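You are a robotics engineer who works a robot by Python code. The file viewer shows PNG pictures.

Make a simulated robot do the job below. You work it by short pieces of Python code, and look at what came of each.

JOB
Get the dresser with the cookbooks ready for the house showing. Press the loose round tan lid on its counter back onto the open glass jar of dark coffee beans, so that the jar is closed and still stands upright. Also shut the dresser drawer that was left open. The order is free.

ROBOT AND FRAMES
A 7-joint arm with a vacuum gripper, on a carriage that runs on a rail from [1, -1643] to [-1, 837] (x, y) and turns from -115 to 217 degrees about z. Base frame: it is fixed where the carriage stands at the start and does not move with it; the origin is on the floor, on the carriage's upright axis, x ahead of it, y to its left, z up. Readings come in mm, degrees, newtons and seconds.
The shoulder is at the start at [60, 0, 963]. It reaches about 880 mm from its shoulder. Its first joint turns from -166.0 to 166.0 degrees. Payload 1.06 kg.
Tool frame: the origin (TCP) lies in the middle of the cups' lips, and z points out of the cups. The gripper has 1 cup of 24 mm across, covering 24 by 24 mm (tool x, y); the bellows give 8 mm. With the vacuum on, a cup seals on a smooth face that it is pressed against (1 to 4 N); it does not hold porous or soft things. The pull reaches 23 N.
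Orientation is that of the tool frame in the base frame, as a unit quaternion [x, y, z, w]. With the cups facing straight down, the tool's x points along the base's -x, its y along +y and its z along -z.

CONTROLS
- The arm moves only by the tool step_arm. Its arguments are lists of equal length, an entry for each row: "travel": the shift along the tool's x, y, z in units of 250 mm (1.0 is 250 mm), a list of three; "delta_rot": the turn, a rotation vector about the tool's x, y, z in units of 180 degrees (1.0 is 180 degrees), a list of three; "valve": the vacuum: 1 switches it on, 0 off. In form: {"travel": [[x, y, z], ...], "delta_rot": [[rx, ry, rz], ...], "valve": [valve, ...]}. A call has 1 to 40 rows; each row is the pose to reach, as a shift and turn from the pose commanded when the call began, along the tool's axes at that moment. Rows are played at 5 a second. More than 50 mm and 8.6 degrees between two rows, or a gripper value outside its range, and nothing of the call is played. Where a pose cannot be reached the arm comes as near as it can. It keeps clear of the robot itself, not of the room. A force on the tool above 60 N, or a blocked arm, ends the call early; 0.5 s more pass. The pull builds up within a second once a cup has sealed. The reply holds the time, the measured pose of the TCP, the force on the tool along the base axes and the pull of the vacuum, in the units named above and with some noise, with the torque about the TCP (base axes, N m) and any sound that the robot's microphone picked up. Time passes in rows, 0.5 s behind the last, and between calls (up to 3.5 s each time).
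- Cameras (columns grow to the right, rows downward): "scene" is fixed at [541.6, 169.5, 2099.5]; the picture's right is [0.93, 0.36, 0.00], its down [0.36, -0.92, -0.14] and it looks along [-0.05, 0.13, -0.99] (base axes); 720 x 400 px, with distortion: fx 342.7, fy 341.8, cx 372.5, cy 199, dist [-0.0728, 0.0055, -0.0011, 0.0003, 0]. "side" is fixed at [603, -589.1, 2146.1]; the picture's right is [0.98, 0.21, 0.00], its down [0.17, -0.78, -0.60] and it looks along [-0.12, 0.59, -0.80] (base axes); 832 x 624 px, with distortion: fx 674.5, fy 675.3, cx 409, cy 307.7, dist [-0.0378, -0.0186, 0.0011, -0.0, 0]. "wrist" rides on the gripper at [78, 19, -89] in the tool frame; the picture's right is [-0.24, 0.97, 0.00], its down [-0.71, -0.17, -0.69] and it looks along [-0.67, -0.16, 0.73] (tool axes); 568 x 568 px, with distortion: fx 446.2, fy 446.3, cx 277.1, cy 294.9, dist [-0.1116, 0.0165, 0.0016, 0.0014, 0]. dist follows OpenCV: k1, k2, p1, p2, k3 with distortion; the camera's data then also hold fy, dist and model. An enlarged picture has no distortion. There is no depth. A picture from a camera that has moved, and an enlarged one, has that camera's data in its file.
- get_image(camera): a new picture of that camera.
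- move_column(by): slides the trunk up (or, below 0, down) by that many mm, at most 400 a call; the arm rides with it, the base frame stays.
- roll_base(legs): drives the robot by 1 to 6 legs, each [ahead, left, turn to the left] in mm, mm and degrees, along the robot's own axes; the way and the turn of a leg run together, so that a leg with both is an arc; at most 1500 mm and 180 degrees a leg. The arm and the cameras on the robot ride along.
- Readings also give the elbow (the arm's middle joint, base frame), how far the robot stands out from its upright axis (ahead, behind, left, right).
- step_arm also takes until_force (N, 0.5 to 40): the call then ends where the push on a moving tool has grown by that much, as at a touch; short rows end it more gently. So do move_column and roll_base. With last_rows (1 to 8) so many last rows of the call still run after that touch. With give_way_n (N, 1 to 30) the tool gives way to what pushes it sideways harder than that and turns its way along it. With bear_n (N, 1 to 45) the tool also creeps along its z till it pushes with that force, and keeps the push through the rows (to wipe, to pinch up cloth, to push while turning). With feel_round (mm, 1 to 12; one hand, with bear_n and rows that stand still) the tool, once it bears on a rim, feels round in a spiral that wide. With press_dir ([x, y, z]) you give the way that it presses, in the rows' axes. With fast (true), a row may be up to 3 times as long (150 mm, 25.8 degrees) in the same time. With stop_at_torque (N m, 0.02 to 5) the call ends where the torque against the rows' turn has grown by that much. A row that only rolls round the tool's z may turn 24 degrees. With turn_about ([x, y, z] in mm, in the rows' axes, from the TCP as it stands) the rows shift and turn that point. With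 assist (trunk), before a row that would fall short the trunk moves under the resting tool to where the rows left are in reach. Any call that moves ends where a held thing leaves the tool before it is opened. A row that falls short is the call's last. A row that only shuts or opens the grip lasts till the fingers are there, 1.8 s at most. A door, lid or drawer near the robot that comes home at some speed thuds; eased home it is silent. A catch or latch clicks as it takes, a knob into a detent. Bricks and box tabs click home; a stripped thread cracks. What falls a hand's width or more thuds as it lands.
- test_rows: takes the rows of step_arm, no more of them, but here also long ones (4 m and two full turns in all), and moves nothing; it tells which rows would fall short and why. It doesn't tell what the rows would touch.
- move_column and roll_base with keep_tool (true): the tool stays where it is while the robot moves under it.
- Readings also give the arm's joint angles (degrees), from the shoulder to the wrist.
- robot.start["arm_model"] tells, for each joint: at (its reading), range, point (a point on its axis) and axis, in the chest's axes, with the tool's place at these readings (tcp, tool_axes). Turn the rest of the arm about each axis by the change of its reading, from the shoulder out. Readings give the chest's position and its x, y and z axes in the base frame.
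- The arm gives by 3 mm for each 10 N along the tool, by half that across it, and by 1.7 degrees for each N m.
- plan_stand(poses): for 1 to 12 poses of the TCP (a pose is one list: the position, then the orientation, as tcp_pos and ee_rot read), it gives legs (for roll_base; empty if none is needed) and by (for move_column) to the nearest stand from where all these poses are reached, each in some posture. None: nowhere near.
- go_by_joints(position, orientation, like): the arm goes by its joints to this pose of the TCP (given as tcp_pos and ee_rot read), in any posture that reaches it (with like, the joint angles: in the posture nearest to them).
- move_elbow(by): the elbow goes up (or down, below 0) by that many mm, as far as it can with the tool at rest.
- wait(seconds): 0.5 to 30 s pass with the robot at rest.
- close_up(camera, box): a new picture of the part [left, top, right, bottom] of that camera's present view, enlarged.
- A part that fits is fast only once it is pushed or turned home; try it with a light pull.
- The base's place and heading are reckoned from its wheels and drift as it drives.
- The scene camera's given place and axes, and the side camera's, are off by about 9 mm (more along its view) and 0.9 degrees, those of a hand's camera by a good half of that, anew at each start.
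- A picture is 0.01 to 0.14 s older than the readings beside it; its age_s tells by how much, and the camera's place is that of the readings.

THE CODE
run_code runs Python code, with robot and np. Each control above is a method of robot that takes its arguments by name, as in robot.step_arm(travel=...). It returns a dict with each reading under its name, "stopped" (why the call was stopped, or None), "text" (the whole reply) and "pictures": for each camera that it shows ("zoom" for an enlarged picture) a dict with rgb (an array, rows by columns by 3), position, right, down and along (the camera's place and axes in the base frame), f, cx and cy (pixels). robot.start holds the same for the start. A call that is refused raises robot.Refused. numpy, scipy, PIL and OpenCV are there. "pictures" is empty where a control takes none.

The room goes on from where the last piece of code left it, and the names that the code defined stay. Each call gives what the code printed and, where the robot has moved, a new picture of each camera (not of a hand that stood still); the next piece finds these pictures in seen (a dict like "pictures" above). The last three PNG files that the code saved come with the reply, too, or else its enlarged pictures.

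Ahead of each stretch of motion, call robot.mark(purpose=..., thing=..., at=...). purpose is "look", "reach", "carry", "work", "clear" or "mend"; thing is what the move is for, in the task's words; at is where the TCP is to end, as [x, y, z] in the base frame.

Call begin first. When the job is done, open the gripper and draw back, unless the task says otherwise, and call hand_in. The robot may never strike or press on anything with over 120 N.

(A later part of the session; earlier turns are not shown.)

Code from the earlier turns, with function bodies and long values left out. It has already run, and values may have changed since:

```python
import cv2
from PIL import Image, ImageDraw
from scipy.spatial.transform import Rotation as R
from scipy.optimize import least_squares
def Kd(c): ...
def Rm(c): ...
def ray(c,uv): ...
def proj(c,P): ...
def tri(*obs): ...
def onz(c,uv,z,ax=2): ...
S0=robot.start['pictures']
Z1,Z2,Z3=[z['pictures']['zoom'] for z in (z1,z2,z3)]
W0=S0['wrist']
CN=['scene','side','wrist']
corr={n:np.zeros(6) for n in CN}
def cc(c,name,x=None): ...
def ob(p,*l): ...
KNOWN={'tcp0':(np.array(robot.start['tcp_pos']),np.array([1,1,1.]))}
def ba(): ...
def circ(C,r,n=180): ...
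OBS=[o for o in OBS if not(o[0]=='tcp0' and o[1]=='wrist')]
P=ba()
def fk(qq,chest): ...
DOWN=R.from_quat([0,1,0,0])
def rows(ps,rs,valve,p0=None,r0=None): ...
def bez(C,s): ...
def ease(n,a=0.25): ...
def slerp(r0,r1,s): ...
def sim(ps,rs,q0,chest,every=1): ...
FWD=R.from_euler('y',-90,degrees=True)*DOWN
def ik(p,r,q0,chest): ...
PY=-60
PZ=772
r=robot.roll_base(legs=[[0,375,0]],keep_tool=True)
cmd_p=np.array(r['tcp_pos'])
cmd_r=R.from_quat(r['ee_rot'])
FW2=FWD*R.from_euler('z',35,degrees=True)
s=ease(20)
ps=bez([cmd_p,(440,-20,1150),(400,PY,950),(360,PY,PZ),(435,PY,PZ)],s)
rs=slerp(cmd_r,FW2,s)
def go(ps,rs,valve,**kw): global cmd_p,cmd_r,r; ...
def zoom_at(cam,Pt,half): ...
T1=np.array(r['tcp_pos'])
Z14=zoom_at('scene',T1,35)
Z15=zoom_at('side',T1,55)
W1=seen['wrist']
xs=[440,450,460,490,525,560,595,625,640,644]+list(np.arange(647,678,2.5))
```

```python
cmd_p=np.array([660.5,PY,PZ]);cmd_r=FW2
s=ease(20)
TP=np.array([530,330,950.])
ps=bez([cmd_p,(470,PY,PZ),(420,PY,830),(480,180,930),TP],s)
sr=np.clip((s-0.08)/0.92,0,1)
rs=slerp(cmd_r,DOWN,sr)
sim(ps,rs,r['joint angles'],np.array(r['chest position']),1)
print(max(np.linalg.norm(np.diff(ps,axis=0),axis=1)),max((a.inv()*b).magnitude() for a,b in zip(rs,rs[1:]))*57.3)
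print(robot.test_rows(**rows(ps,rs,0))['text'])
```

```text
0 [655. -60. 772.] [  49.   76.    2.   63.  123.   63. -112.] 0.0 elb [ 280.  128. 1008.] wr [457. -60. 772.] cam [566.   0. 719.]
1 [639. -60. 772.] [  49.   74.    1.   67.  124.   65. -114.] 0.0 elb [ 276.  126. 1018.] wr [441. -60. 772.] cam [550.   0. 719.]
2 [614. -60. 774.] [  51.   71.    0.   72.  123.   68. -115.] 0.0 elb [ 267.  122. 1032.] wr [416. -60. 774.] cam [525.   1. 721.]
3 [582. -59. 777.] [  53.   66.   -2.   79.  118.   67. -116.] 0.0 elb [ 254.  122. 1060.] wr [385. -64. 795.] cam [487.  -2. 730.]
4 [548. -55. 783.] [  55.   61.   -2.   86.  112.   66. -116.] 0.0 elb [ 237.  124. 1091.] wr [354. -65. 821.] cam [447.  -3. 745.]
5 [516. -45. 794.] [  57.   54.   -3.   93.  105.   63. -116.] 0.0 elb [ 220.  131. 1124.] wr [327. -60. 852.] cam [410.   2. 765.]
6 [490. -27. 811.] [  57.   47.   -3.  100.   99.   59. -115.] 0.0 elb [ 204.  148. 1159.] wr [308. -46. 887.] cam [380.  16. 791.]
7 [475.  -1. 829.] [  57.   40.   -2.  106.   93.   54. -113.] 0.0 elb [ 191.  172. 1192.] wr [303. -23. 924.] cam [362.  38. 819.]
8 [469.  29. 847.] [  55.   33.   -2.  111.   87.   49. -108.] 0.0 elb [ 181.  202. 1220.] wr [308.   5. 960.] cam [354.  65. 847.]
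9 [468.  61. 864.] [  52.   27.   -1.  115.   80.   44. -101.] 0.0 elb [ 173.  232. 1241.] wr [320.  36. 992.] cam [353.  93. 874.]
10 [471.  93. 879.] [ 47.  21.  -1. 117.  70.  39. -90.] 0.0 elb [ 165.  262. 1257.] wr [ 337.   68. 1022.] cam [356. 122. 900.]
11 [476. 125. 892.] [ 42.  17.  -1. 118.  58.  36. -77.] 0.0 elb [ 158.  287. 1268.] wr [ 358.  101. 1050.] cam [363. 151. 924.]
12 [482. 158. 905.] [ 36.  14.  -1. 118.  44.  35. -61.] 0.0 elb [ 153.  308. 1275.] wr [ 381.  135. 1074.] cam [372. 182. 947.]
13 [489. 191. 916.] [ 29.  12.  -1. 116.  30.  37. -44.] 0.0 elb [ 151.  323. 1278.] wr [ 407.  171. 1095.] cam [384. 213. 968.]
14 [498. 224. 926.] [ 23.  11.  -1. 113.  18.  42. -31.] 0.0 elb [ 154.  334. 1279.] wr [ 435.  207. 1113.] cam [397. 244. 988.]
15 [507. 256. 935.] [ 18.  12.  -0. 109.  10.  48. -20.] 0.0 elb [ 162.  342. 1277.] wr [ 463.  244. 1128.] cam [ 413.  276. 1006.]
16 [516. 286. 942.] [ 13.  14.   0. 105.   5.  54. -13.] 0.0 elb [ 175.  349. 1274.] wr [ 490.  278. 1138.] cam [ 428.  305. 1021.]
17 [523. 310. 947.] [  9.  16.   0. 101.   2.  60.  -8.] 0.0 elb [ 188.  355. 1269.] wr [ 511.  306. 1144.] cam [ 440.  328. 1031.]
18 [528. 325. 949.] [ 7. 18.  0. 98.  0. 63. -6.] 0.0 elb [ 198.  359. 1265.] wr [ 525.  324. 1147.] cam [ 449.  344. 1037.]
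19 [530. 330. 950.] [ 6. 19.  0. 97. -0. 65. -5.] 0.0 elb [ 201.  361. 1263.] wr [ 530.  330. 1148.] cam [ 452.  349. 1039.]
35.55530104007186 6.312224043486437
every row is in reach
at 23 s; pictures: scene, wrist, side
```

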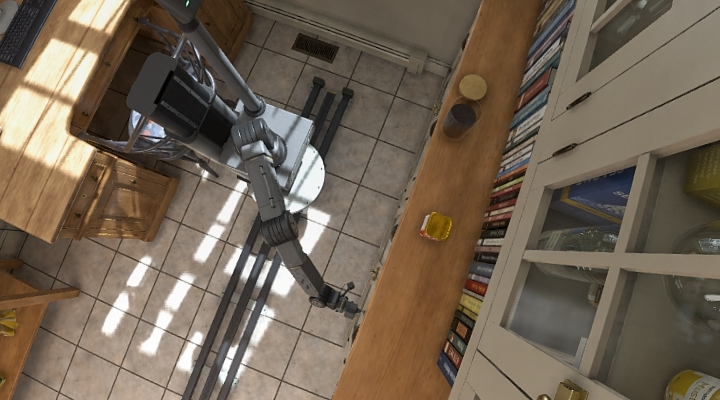

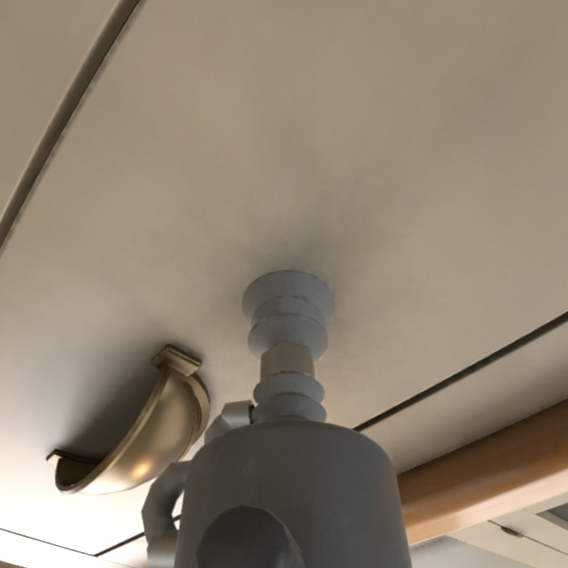

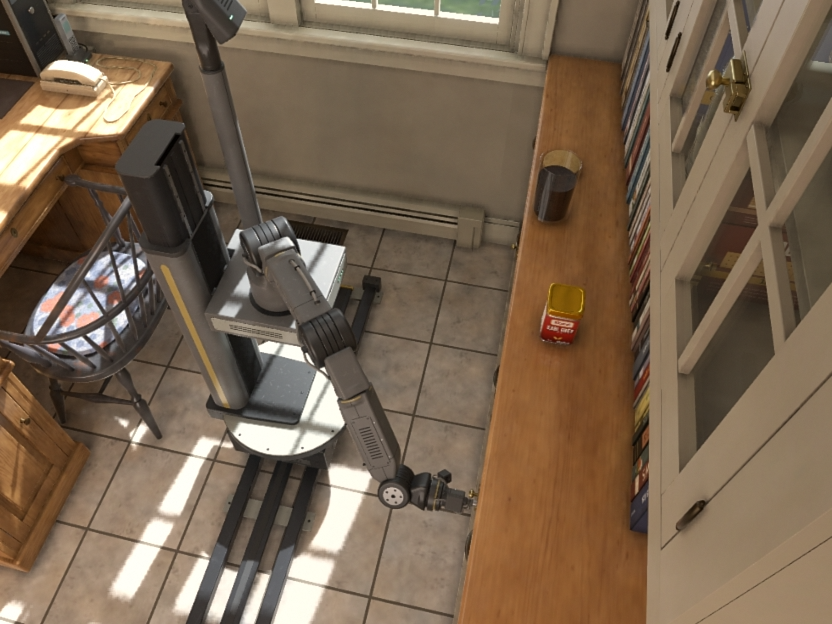

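```python
s=ease(21)
TP=np.array([540,425,950.])
ps=bez([cmd_p,(470,PY,PZ),(420,PY,830),(480,220,930),TP],s)
sr=np.clip((s-0.07)/0.93,0,1)
rs=slerp(cmd_r,DOWN,sr)
t=robot.test_rows(**rows(ps,rs,0))['text'];print(t)
assert 'every row is in reach' in t
robot.mark(purpose='clear',thing='dresser drawer',at=TP.tolist())
go(ps,rs,0)
assert r['stopped'] is None
robot.mark(purpose='reach',thing='round tan lid',at=[540,825,1160])
r=robot.move_column(by=210);print(r['text'])
assert r['stopped'] is None
r=robot.roll_base(legs=[[0,400,0]]);print(r['text'])
```

```text
every row is in reach
t: 27.9
tcp_pos: [542.8, 426.7, 951.4]
ee_rot: [0.003, 1.0, -0.003, -0.001]
force: [0.8, -0.7, 0.4]
ft_torque: [-0.02, -0.02, 0.02]
pull: 0.2
joint angles: [-12.2, 21.2, -7.6, 93.1, 2.7, 66.0, 4.3]
elbow: [210.3, 400.8, 1256.8]
joints allow a turn about the tool's z of: [210.0, -190.0]
trunk travel left (down, up): [-369.0, 221.0]
robot x, y, heading: [-1.7, 373.0, -0.2]
stands out: [586.0, 223.0, 673.0, 2227.0]
chest position: [1.6, 374.9, 961.3]
chest axes: [[1.0, 0.0008, -0.0002], [-0.0008, 1.0, -0.0001], [0.0002, 0.0001, 1.0]]
stopped: None
t: 31.0
tcp_pos: [543.0, 424.0, 1161.8]
ee_rot: [0.003, 1.0, -0.002, 0.0]
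force: [0.8, 0.2, 0.5]
ft_torque: [-0.02, -0.02, -0.01]
pull: 0.1
joint angles: [-13.0, 21.2, -8.8, 93.2, 3.2, 66.0, 3.9]
elbow: [211.6, 403.1, 1467.8]
trunk travel left (down, up): [-579.0, 11.0]
robot x, y, heading: [-1.7, 373.0, -0.2]
stands out: [585.0, 223.0, 673.0, 2227.0]
chest position: [-0.3, 374.7, 1171.3]
chest axes: [[1.0, 0.0008, 0.0], [-0.0008, 1.0, 0.0], [0.0, 0.0, 1.0]]
t: 33.7
tcp_pos: [542.6, 821.3, 1160.2]
ee_rot: [0.003, 1.0, -0.002, 0.0]
force: [0.0, 0.2, -0.4]
ft_torque: [0.0, -0.02, 0.0]
pull: 0.1
joint angles: [-13.0, 21.2, -8.8, 93.1, 3.2, 66.0, 3.9]
elbow: [211.8, 803.0, 1466.3]
trunk travel left (down, up): [-579.0, 11.0]
robot x, y, heading: [0.8, 771.5, -0.1]
stands out: [585.0, 223.0, 276.0, 2624.0]
chest position: [-0.7, 771.6, 1173.0]
chest axes: [[1.0, 0.0008, 0.0], [-0.0008, 1.0, -0.0002], [0.0, 0.0002, 1.0]]
at 34 s; pictures: scene, wrist, side
```

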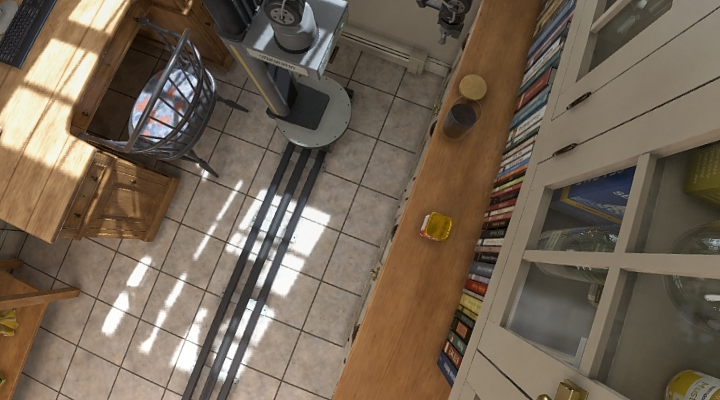

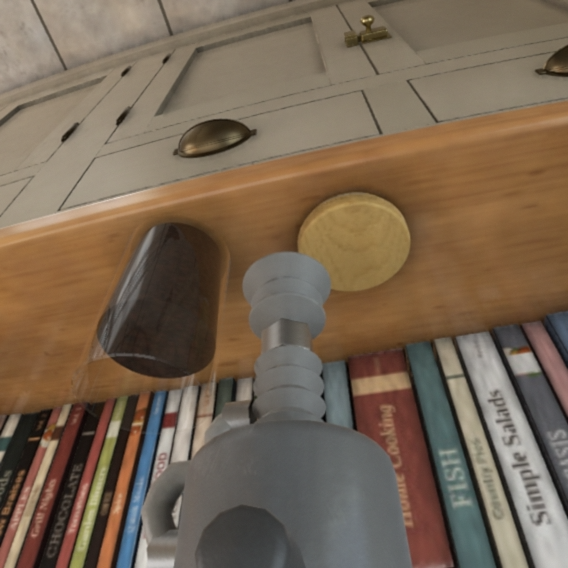

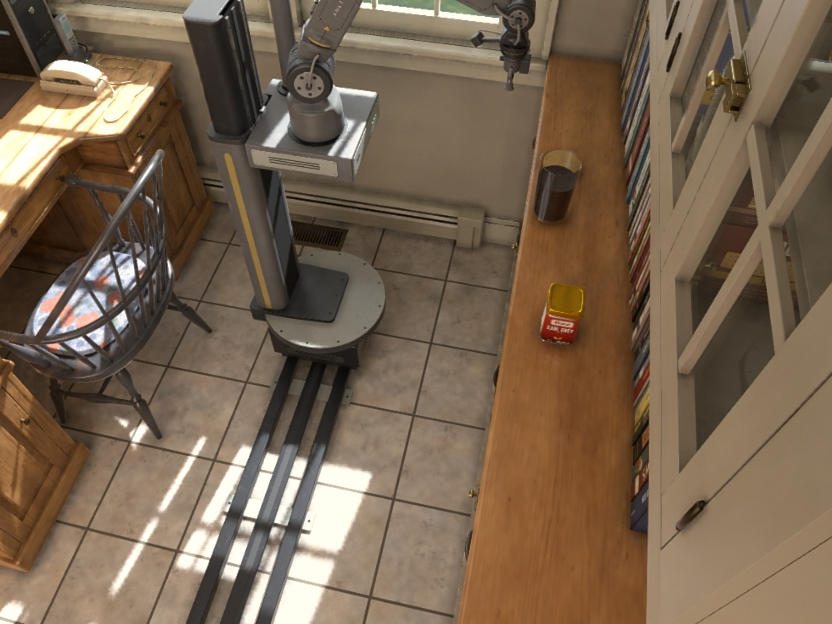

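```python
W2=seen['wrist']
a=robot.close_up(camera='wrist',box=[285,172,425,312]);ZL=a['pictures']['zoom'];print(a['text'])
ZJ=robot.close_up(camera='wrist',box=[35,205,265,435])['pictures']['zoom']
ZJ2=robot.close_up(camera='wrist',box=[60,300,230,470])['pictures']['zoom']
for c in (W2,ZL,ZJ,ZJ2): print(c['position'],c['right'],c['along'])
print(proj(cc(ZL,'wrist'),P['lid']),proj(cc(ZJ2,'wrist'),P['rim']))
```

```text
3.97 times; it has an f, cx and cy of its own
[ 463.7  841.3 1251.1] [ 0.241   0.9705 -0.0042] [ 0.6647 -0.1683 -0.7279]
[ 463.7  841.3 1251.1] [ 0.241   0.9705 -0.0042] [ 0.6647 -0.1683 -0.7279]
[ 463.7  841.3 1251.1] [ 0.241   0.9705 -0.0042] [ 0.6647 -0.1683 -0.7279]
[ 463.7  841.3 1251.1] [ 0.241   0.9705 -0.0042] [ 0.6647 -0.1683 -0.7279]
[[284.35511686 304.15540759]] [[279.63513244 318.99353585]]
at 34 s; pictures: 051_zoom.png, 052_zoom.png, 053_zoom.png
```

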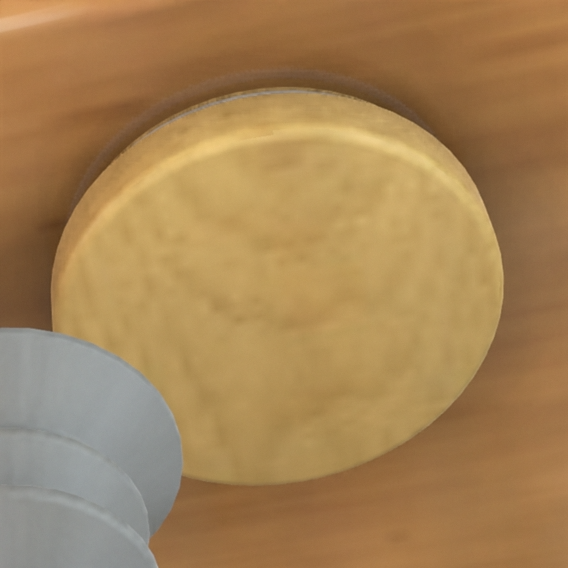

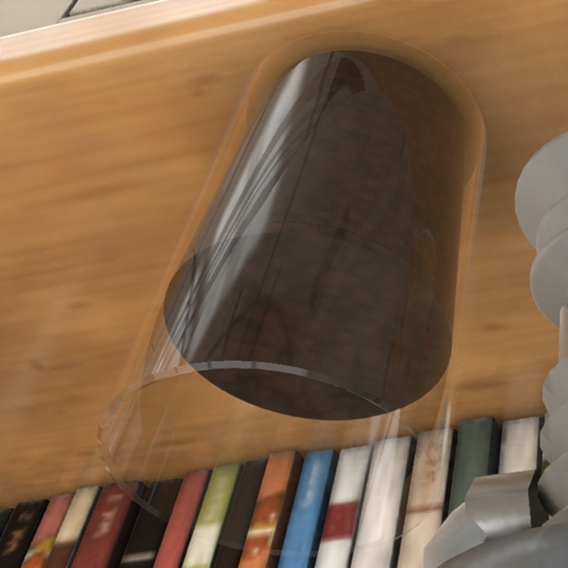

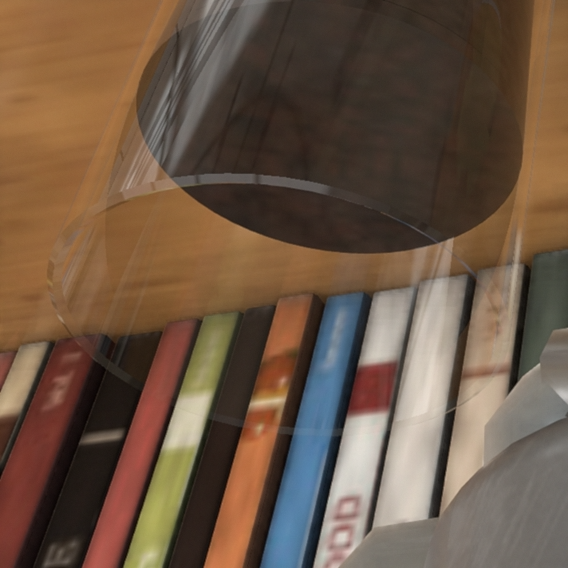

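```python
T2=np.array(r['tcp_pos'])
Z17=zoom_at('scene',T2,30);Z18=zoom_at('side',T2,50)
print(proj(cc(Z17,'scene'),T2),proj(cc(Z18,'side'),T2))
Z19=robot.close_up(camera='scene',box=[432,72,499,139])['pictures']['zoom']
```

```text
[[361.94993531 204.67214339]] [[417.27995877 315.84112337]]
at 34 s; pictures: 054_zoom.png, 055_zoom.png, 056_zoom.png
```

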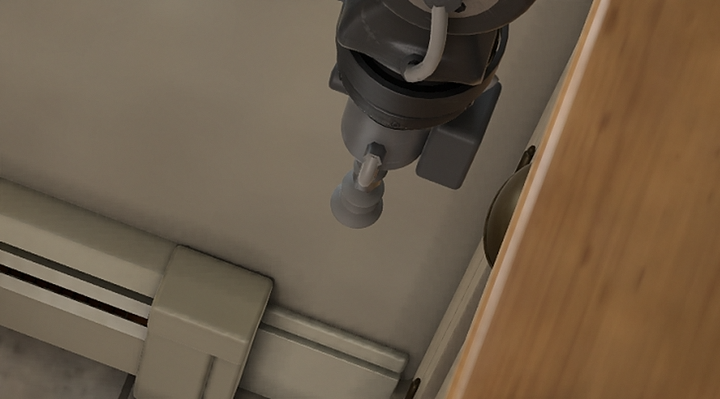

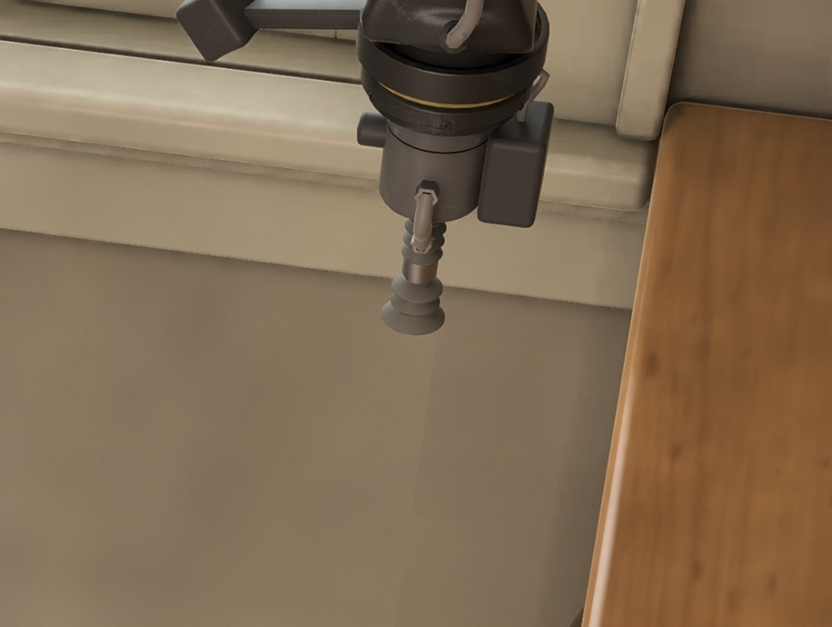

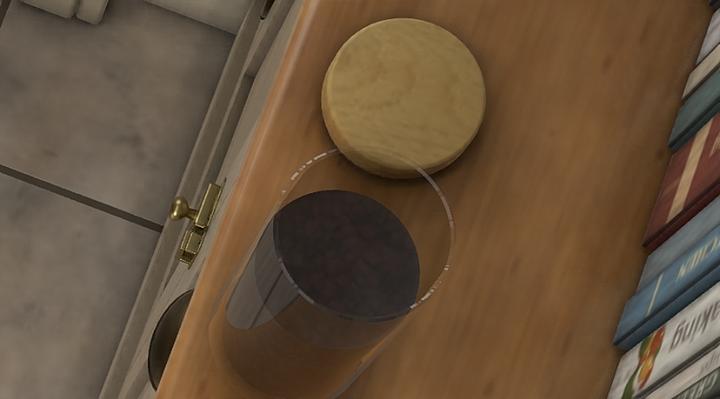

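```python
from scipy.ndimage import map_coordinates, gaussian_filter
ob('tcp2',('scene',Z17,(356.7,206.5),1.5),('side',Z18,(413,316.5),1.5));KNOWN['tcp2']=(T2,np.ones(3)*.7)
def snap(c,pts,ctr,w=4):
    im=gaussian_filter(np.array(c['rgb']).astype(float),(0.8,0.8,0));out=[]
    for p in pts:
        p=np.array(p,float);n=p-ctr;n/=np.linalg.norm(n);t=np.arange(-w,w+.01,.25)
        q=p+t[:,None]*n;v=np.stack([map_coordinates(im[...,k],[q[:,1],q[:,0]],order=3) for k in range(3)],1)
        g=np.linalg.norm(np.gradient(v,axis=0),axis=1);out.append(q[g.argmax()])
    return np.array(out)
CIR=[]
CIR.append(('lid','wrist',ZL,snap(ZL,[(503,290),(497,325),(482,362),(455,400),(420,432),(380,456),(330,476),(280,484),(230,484),(195,479)],(280,305)),1))
CIR.append(('lid','scene',Z19,snap(Z19,[(333,60),(348,39),(372,23),(402,17),(432,23),(458,38),(477,62),(485,90)],(405,94)),1))
CIR.append(('lid','side',Z2,snap(Z2,[(323,170),(338,145),(365,126),(410,116),(445,119),(495,142)],(425,186)),1.5))
CIR.append(('beans','wrist',ZJ2,snap(ZJ2,[(137,100),(145,135),(162,168),(210,208),(260,233),(320,249),(375,253),(420,248),(480,226),(505,200),(521,160)],(330,125)),1))
CIR.append(('beans','scene',Z19,snap(Z19,[(290,204),(310,193),(335,189),(365,196),(392,213),(411,240),(420,275),(416,298)],(338,268)),1))
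CIR.append(('beans','side',Z2,snap(Z2,[(297,238),(313,222),(345,207),(385,202),(420,207),(455,220),(485,241),(505,270),(508,300),(490,330),(450,349),(410,353)],(399,278)),1))
CIR.append(('rim','wrist',ZJ2,np.array([(230,173),(150,182),(100,201),(60,237),(47,280),(58,318),(320,183),(465,259),(320,437),(230,426)],float),2))
CIR.append(('rim','scene',Z19,np.array([(293,175),(312,159),(334,149),(423,170),(447,204),(455,235),(447,271),(429,297),(395,317),(358,320),(310,302),(279,262),(273,225)],float),1.5))
CIR.append(('rim','side',Z2,np.array([(301,168),(308,146),(327,126),(360,110),(470,115),(520,150),(540,186),(536,218),(523,233),(430,260),(380,254),(330,225),(305,192)],float),2))
C0={'lid':[706,850,935,50],'beans':[693,681,1025,46],'rim':[692,682,1076,49]}
OBS=[o for o in OBS if o[0] not in('lid','rim','beans')]
def cres(c,uv,C):
    K,d=Kd(c);M=Rm(c);o=np.array(c['position'])
    p=cv2.undistortPoints(uv[:,None,:].astype(float),K,d)[:,0]
    v=np.c_[p,np.ones(len(p))]@M
    X=o+v*((C[2]-o[2])/v[:,2])[:,None]
    a=np.arctan2(X[:,1]-C[1],X[:,0]-C[0])
    f=lambda a:proj(c,np.c_[C[0]+C[3]*np.cos(a),C[1]+C[3]*np.sin(a),C[2]+0*a])
    q=f(a);t=f(a+1e-3)-q;t/=np.linalg.norm(t,axis=1)[:,None]
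    e=uv-q;return e[:,0]*t[:,1]-e[:,1]*t[:,0]
def ba2(verbose=False):
    global P
    names=sorted({o[0] for o in OBS}); cn=sorted(C0)
    P0=[P[p] if p in P else KNOWN[p][0] for p in names];k=18+4*len(cn)
    def res(x):
        r=[];cs={n:x[6*i:6*i+6] for i,n in enumerate(CN)}
        Cs=dict(zip(cn,x[18:k].reshape(-1,4)));Pp=dict(zip(names,x[k:].reshape(-1,3)))
        for n in CN:
            s=np.array([.55,.55,.55,5,5,9])*(0.55 if n=='wrist' else 1); r+=list(cs[n]/s)
        for p,n,c,uv,s in OBS: r+=list((proj(cc(c,n,cs[n]),Pp[p])[0]-uv)/s)
        for p,(v,s) in KNOWN.items():
            if p in Pp: r+=list((Pp[p]-v)/s)
        for p,n,c,uv,s in CIR: r+=list(cres(cc(c,n,cs[n]),uv,Cs[p])/s)
        r+=list((Cs['rim'][:2]-Cs['beans'][:2])/0.3)
        return np.array(r)
    sol=least_squares(res,np.r_[np.concatenate([corr[n] for n in CN]),np.ravel([C0[c] for c in cn]),np.ravel(P0)],x_scale='jac',loss='soft_l1',max_nfev=25)
    sd=np.sqrt(np.diag(np.linalg.pinv(sol.jac.T@sol.jac)))
    for i,n in enumerate(CN): corr[n]=sol.x[6*i:6*i+6]; print(n,corr[n].round(2))
    P=dict(zip(names,sol.x[k:].reshape(-1,3)))
    for i,c in enumerate(cn): C0[c]=sol.x[18+4*i:22+4*i];print(c,C0[c].round(1),sd[18+4*i:22+4*i].round(1))
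    for p,n,c,uv,s in CIR: print(p,n,cres(cc(c,n),uv,C0[p]).round(1))
    for p in names:
        if verbose or p.startswith('tcp'): print(p,P[p].round(1),KNOWN.get(p,[0])[0],[tuple((proj(cc(c,n),P[p])[0]-uv).round(1).tolist()) for q,n,c,uv,s in OBS if q==p])
ba2()
def overlay(c,n,circles,fn,sc=2):
    im=Image.fromarray(np.array(c['rgb']).astype(np.uint8));im=im.resize((im.width*sc,im.height*sc),Image.BICUBIC);d=ImageDraw.Draw(im)
    for C,col in circles:
        for u,v in (proj(cc(c,n),circ(C[:3],C[3],60))+.5)*sc-.5: d.ellipse([u-1.2,v-1.2,u+1.2,v+1.2],fill=col)
    im.save(fn)
cl=[(C0['lid'],'red'),(C0['rim'],'lime'),(C0['beans'],'cyan')]
overlay(ZL,'wrist',cl,'o1.png');overlay(ZJ2,'wrist',cl,'o2.png');overlay(Z19,'scene',cl,'o3.png')
```

```text
scene [ 0.31 -1.18  0.38 10.29 -7.94 11.15]
side [0.09 0.26 0.43 2.07 3.03 3.47]
wrist [-0.54  0.16  0.07 -1.02 -0.92 -3.17]
beans [ 693.5  682.9 1022.6   47.1] [0.6 0.8 1.  0.2]
lid [708.  847.4 935.7  49.6] [0.8 0.9 1.4 0.4]
rim [ 693.3  682.8 1075.5   49.5] [0.6 0.8 0.9 0.2]
lid wrist [ 0.1  0.   0.1 -0.1 -0.4 -0.   0.3  0.1 -0.3  0.2]
lid scene [-0.6  0.  -0.2 -0.2 -0.2 -0.1 -0.   0.2]
lid side [ 0.2  0.9  0.5  0.1 -0.2 -0.1]
beans wrist [ 0.4  0.1  0.  -0.1  0.1 -0.1 -0.1  0.5 -0.   0.   0.5]
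beans scene [ 0.3 -0.  -0.1 -0.2 -0.1 -0.2 -0.  -5. ]
beans side [-3.   0.3  0.3 -0.  -0.  -0.  -0.1 -0.3  0.1 -0.2 -0.1  0.2]
rim wrist [-1.5 -1.  -0.5  1.   0.5 -0.1 -2.2  3.1 -1.8 -2.2]
rim scene [-0.2 -0.1 -0.3  0.5  1.1 -0.2  0.6  0.1 -0.1  0.3 -0.4 -0.3 -0. ]
rim side [-0.2 -0.1  0.5  0.6 -0.3  1.5 -0.1 -1.4  0.2  2.7 -0.3  1.1  0.3]
tcp0 [ 420.1  179.3 1254.2] [ 419.7  179.5 1254.5] [(-1.0, -1.6)]
tcp1 [435.5 -59.7 773.3] [436.  -60.  773.5] [(0.5, 1.3), (-0.0, -0.2)]
tcp2 [ 542.3  820.8 1159.8] [ 542.6  821.3 1160.2] [(-0.1, -0.7), (0.8, -0.3)]
at 34 s; pictures: o1.png, o2.png, o3.png
```

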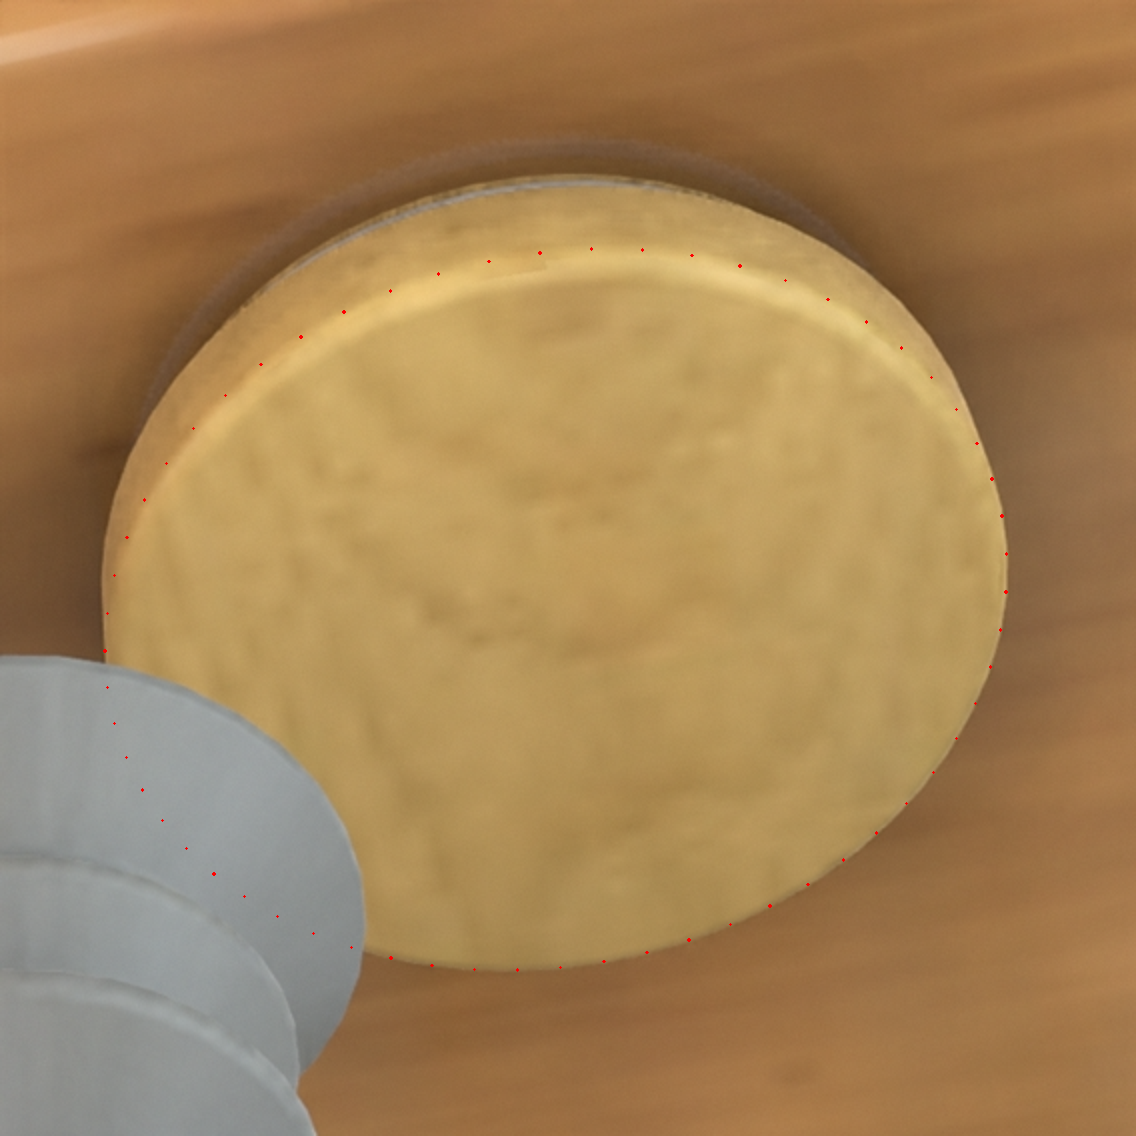

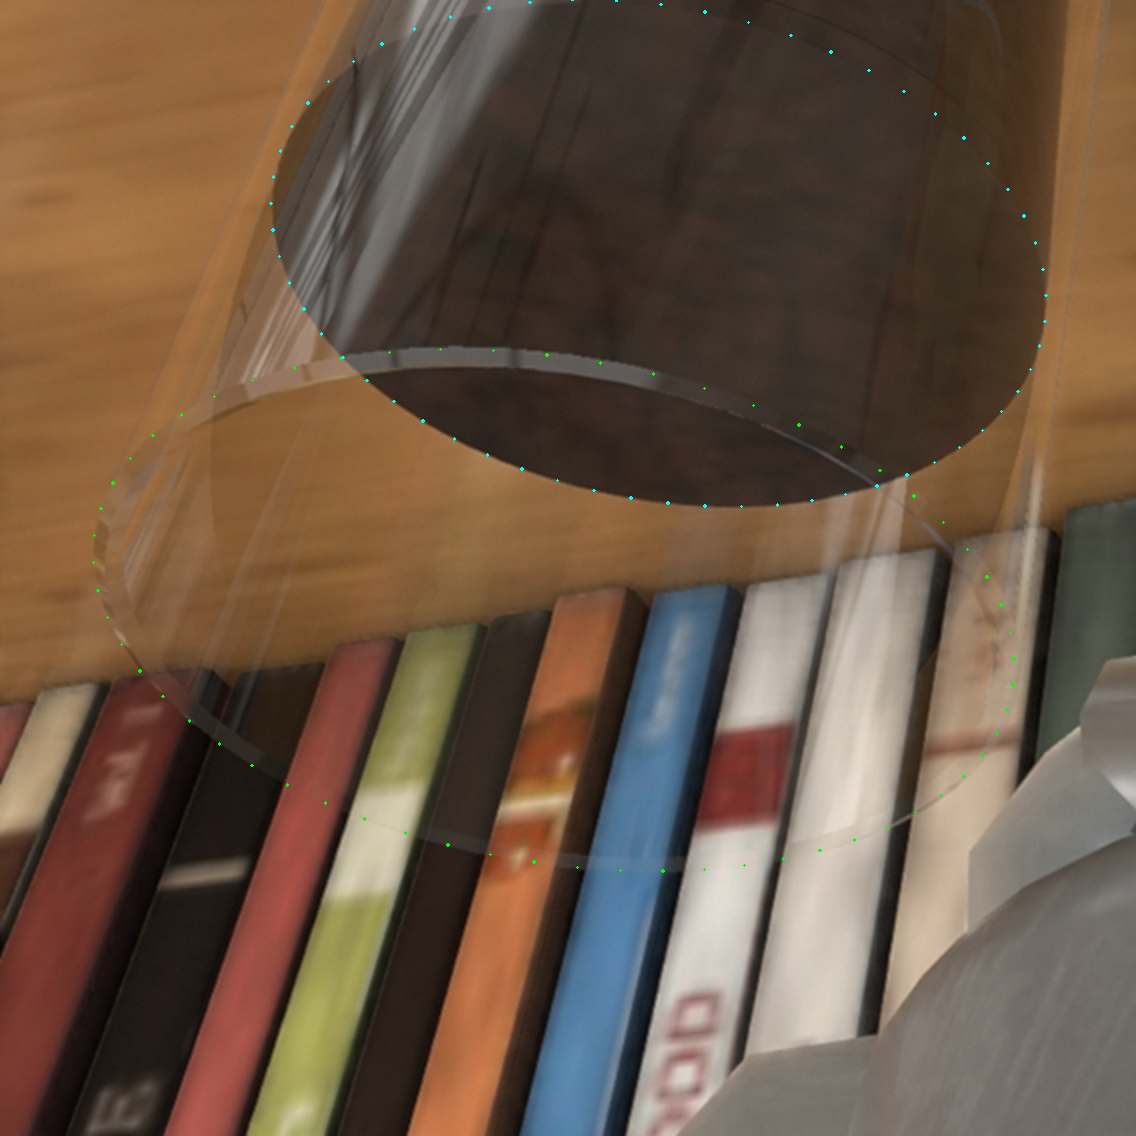

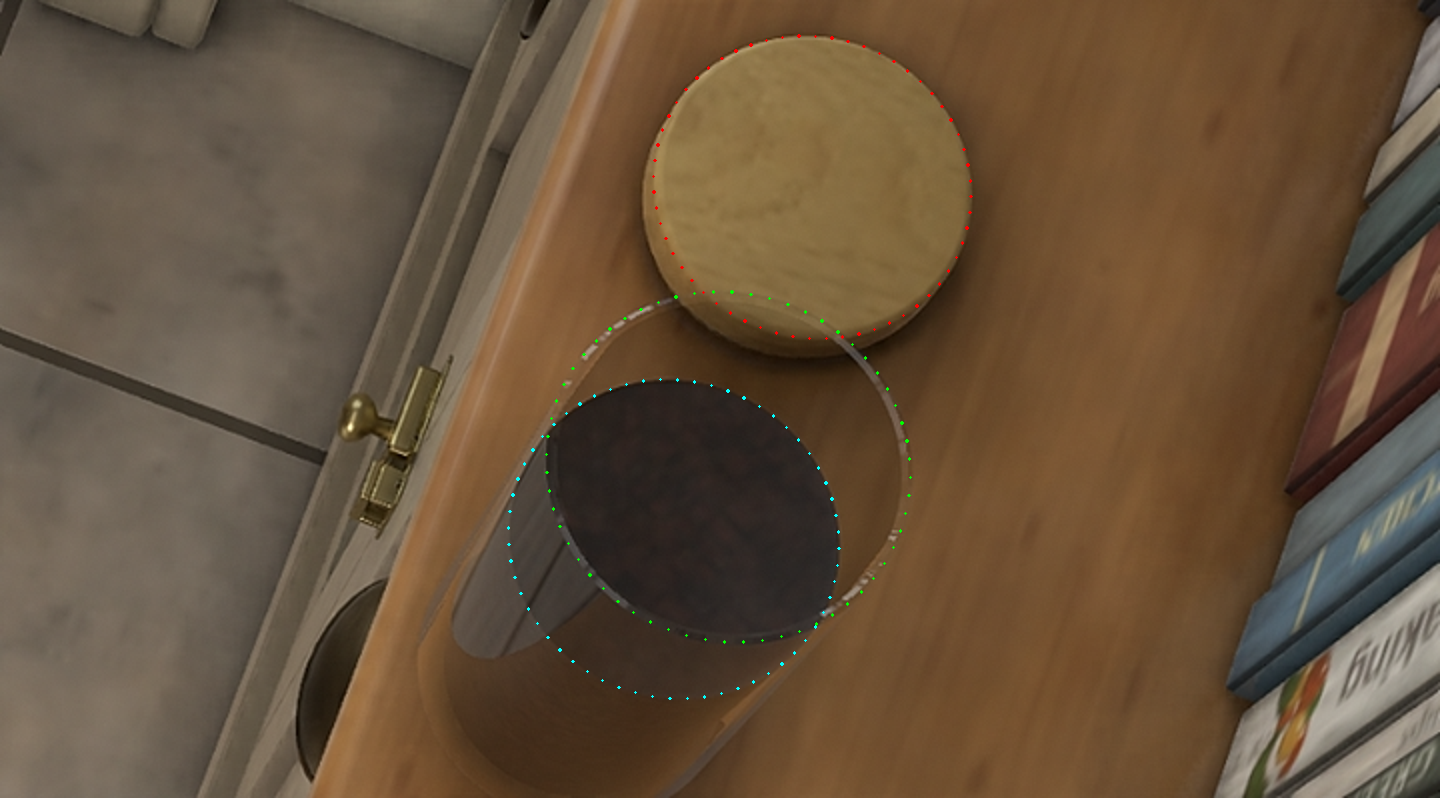

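```python
cmd_p=np.array(r['tcp_pos']);cmd_r=R.from_quat(r['ee_rot'])
H=np.array([708,847.4,953.])
s=ease(12,.35)
ps=bez([cmd_p,(660,840,1100),(708,847.4,1030),H],s);rs=slerp(cmd_r,DOWN,s)
t=robot.test_rows(**rows(list(ps)+[H-[0,0,25]],rs+[DOWN],0))['text'];print(t)
assert 'every row is in reach' in t
robot.mark(purpose='reach',thing='round tan lid',at=[708,847.4,934])
go(ps,rs,0)
T3=np.array(r['tcp_pos'])
W3=robot.get_image(camera='wrist')['pictures']['wrist']
overlay(W3,'wrist',[(C0['lid'],'red'),(np.r_[T3,12],'lime')],'o1.png')
Z20=robot.close_up(camera='scene',box=[432,55,499,122])['pictures']['zoom']
Z21=robot.close_up(camera='side',box=[505,100,615,210])['pictures']['zoom']
overlay(Z20,'scene',[(C0['lid'],'red'),(np.r_[T3,12],'lime')],'o2.png')
overlay(Z21,'side',[(C0['lid'],'red'),(np.r_[T3,12],'lime')],'o3.png')
```

```text
every row is in reach
t: 36.6
tcp_pos: [708.5, 848.3, 954.6]
ee_rot: [-0.002, 1.0, -0.002, -0.001]
force: [0.7, -0.2, 0.9]
ft_torque: [0.01, -0.03, -0.03]
pull: 0.0
joint angles: [-9.2, 67.9, -6.1, 46.7, 5.9, 65.8, 4.3]
elbow: [380.8, 819.8, 1262.4]
joints allow a turn about the tool's z of: [180.0, -190.0]
trunk travel left (down, up): [-579.0, 11.0]
robot x, y, heading: [0.8, 772.0, -0.1]
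stands out: [750.0, 223.0, 275.0, 2625.0]
chest position: [-0.9, 772.0, 1173.1]
chest axes: [[1.0, 0.0008, 0.0001], [-0.0008, 1.0, 0.0], [-0.0001, 0.0, 1.0]]
stopped: None
at 37 s; pictures: scene, wrist, side, o1.png, o2.png, o3.png
```

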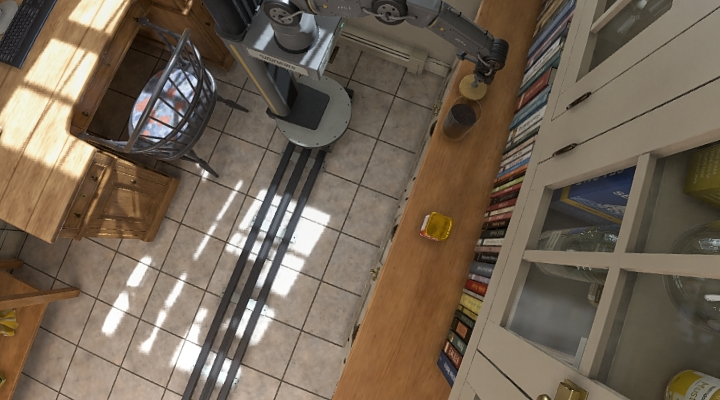

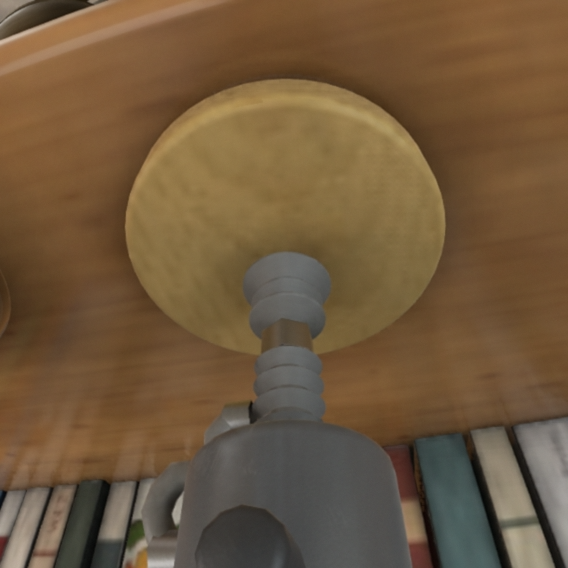

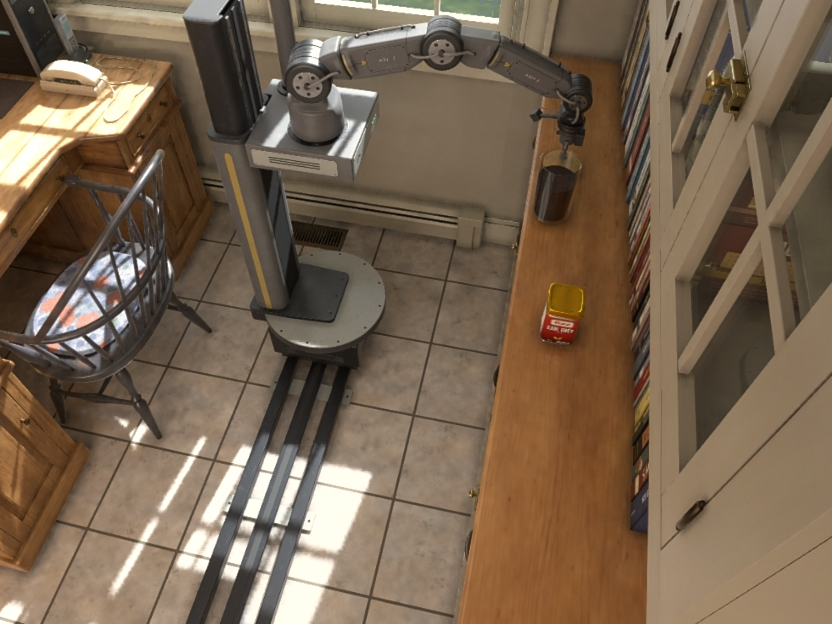

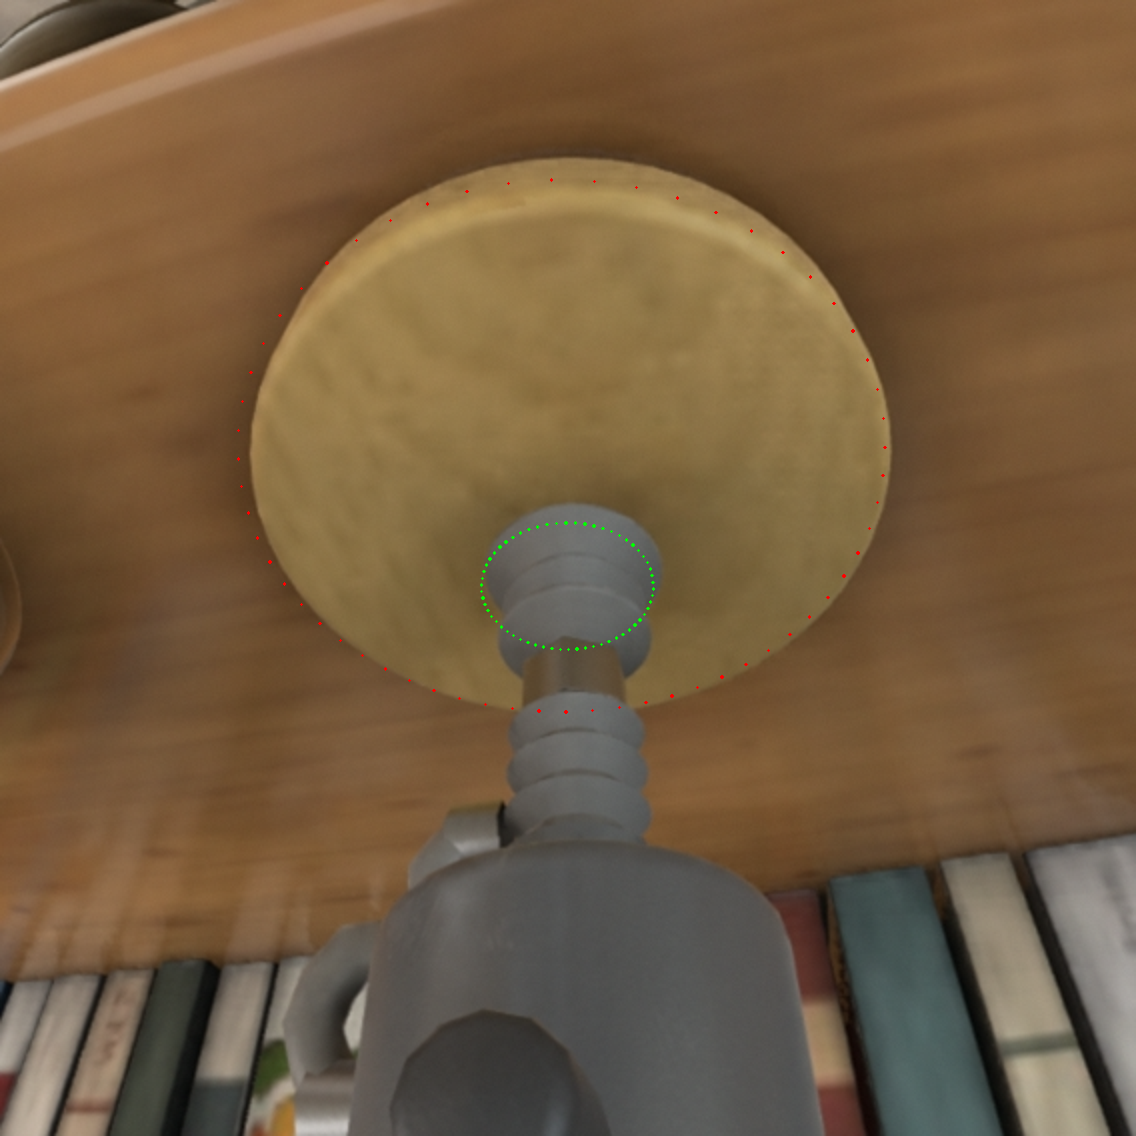

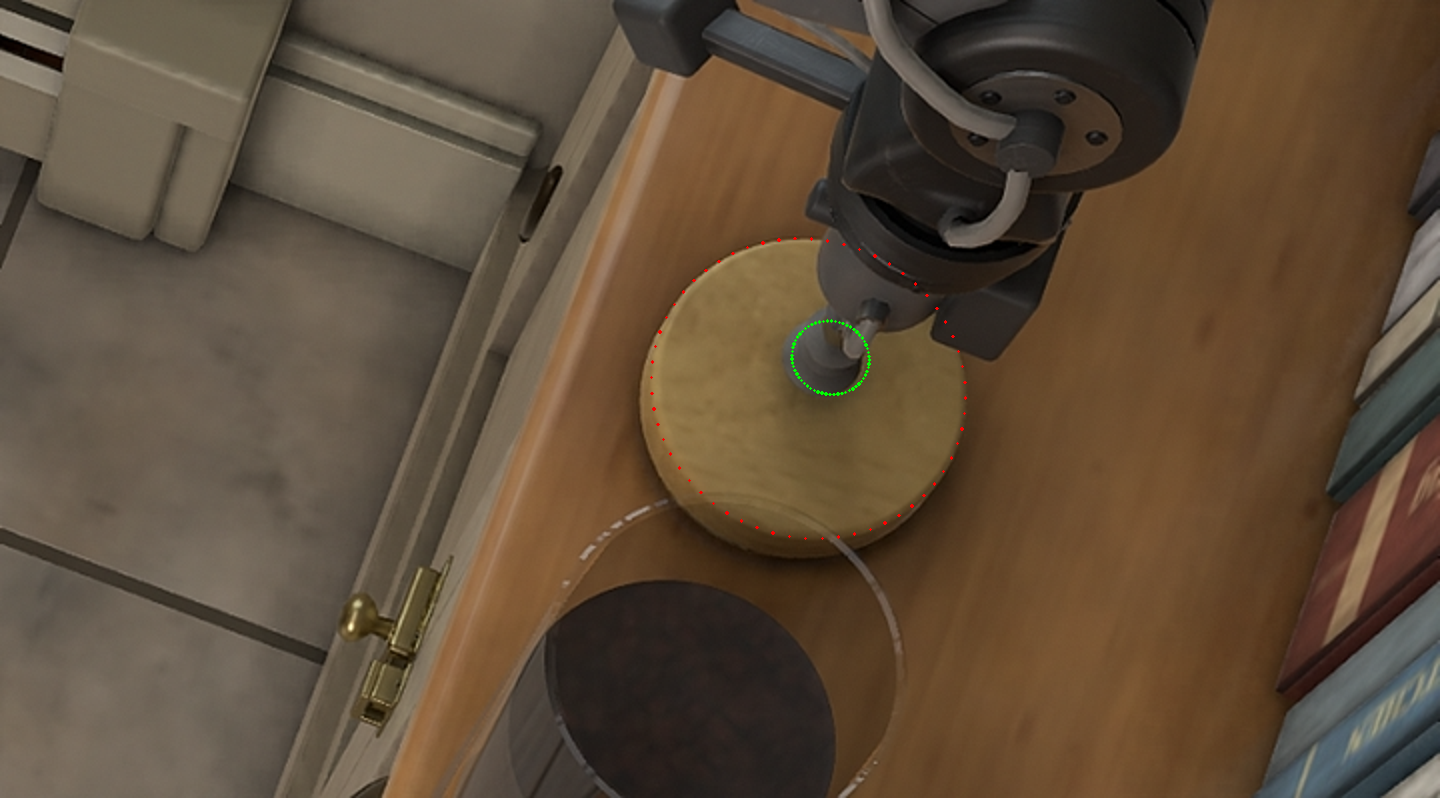

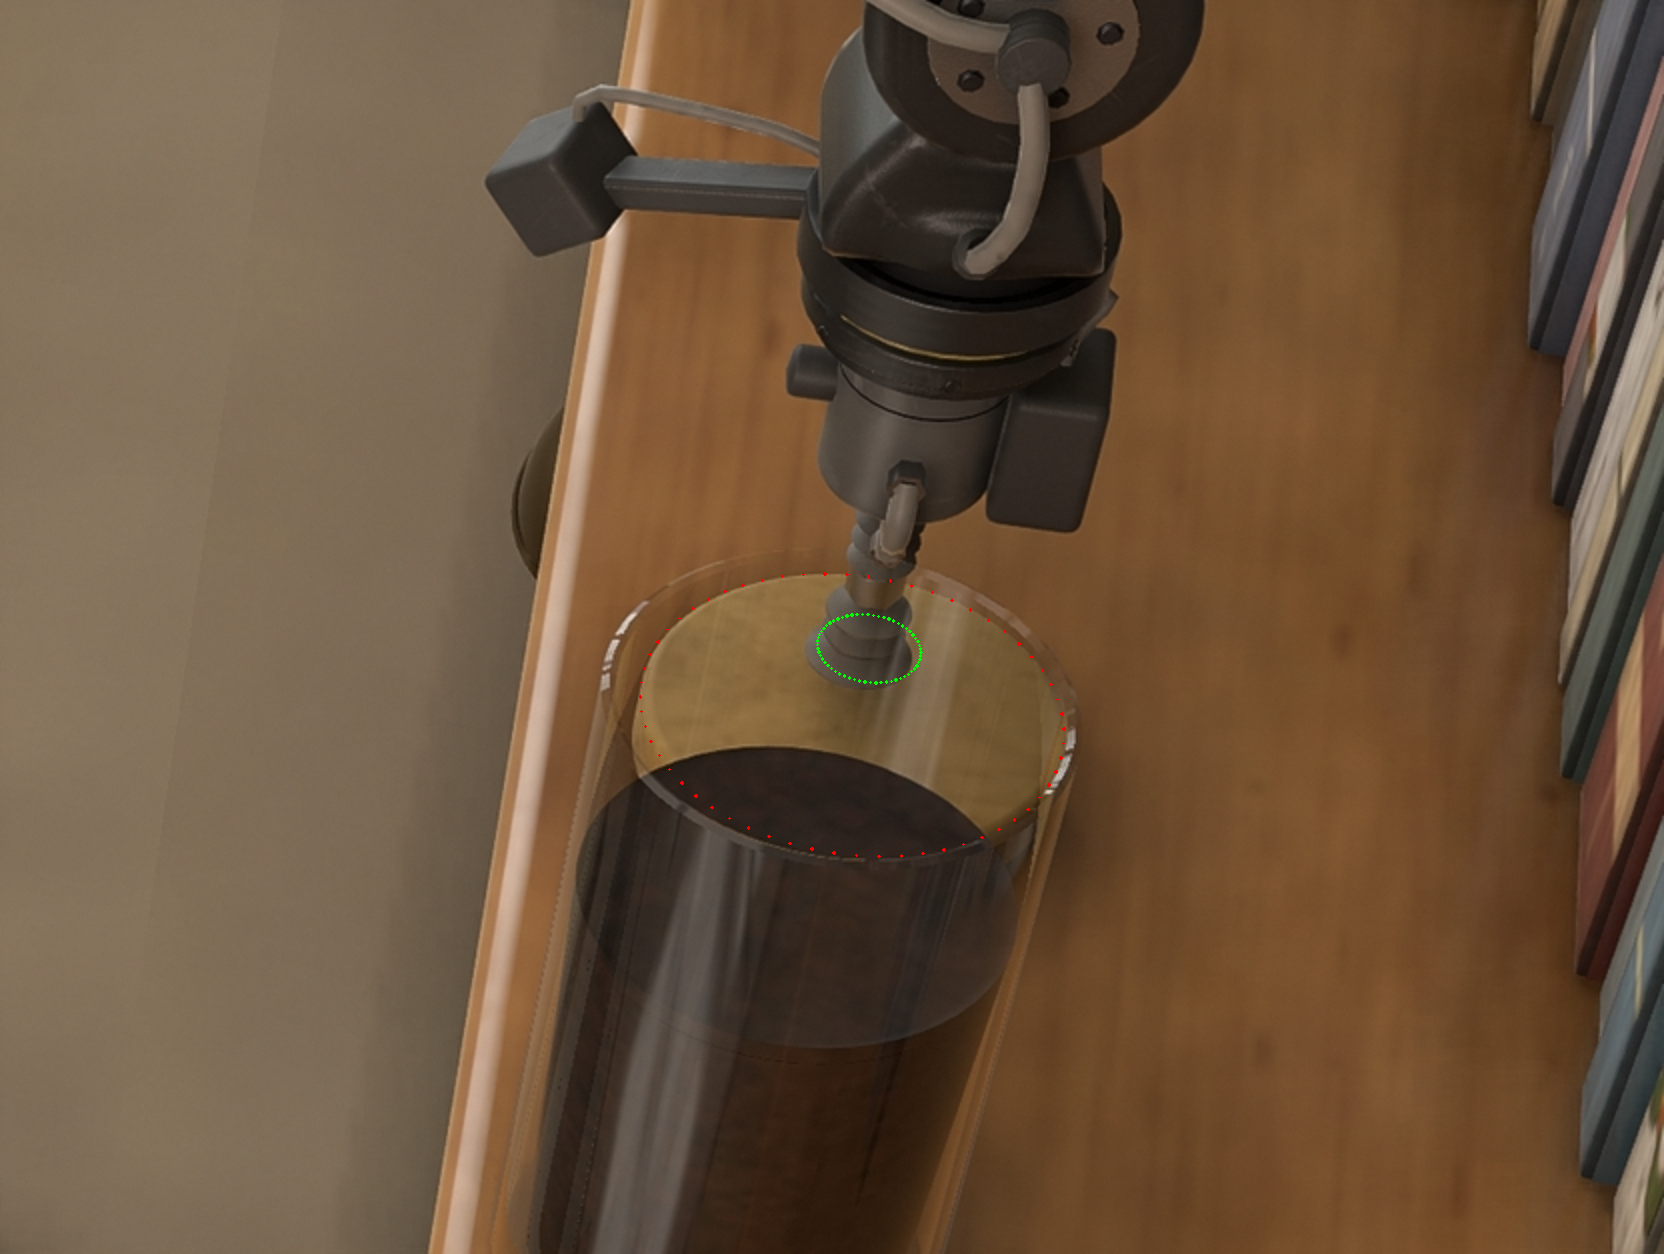

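```python
def camtcp(c):
    Mt=np.array([Rm(W0)[k] for k in range(3)])@R.from_quat(robot.start['ee_rot']).as_matrix()
    Rt=R.from_matrix(Rm(c).T@Mt)
    return np.array(c['position'])-Rt.apply(R.from_quat(robot.start['ee_rot']).inv().apply(W0['position']-np.array(robot.start['tcp_pos']))),Rt
for c,T in((W0,robot.start['tcp_pos']),(W1,T1),(W2,T2),(W3,T3)):
    a,b=camtcp(c);print(c['position'],a.round(1),T,b.as_quat().round(4))
def fitc(l,C,rfix=None,zfix=None):
    def f(x):
        r=[cres(cc(c,n),uv,x) for n,c,uv in l]
        if rfix: r.append([(x[3]-rfix)*50])
        if zfix: r.append([(x[2]-zfix)*50])
        return np.concatenate(r)
    s=least_squares(f,np.array(C,float),loss='soft_l1');return s.x,np.abs(s.fun).max()
LP3=snap(W3,[(126,235),(131,262),(145,290),(170,317),(205,340),(245,352),(325,352),(365,340),(400,317),(425,290),(439,262),(445,235)],(285,222))
print('lid from wrist',fitc([('wrist',W3,LP3)],C0['lid'],rfix=49.6), camtcp(W3)[0])
print('cup from fixed',tri((cc(Z20,'scene'),(411.3,178.5)),(cc(Z21,'side'),(429.3,326.8))))
```

```text
[ 341.7  196.9 1345.8] [ 419.7  179.5 1254.5] [419.7, 179.5, 1254.5] [-0.001  1.     0.    -0.   ]
[344.1  -0.5 720.1] [435.4 -59.8 773.7] [436.  -60.  773.5] [0.2136 0.6752 0.2109 0.6738]
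[ 463.7  841.3 1251.1] [ 541.6  822.8 1159.9] [ 542.6  821.3 1160.2] [ 0.0027  1.     -0.0027  0.    ]
[ 629.   867.3 1044.7] [706.9 849.5 953.4] [708.5 848.3 954.6] [-0.0018  1.     -0.0026 -0.0007]
lid from wrist (array([709.81384613, 848.31106047, 934.87308738,  49.6       ]), np.float64(0.48539481607584023)) [706.8954904  849.54459834 953.37920124]
cup from fixed (array([706.6, 849. , 952. ]), [0.0, 0.0])
at 37 s; pictures: none, as the robot has not moved
```

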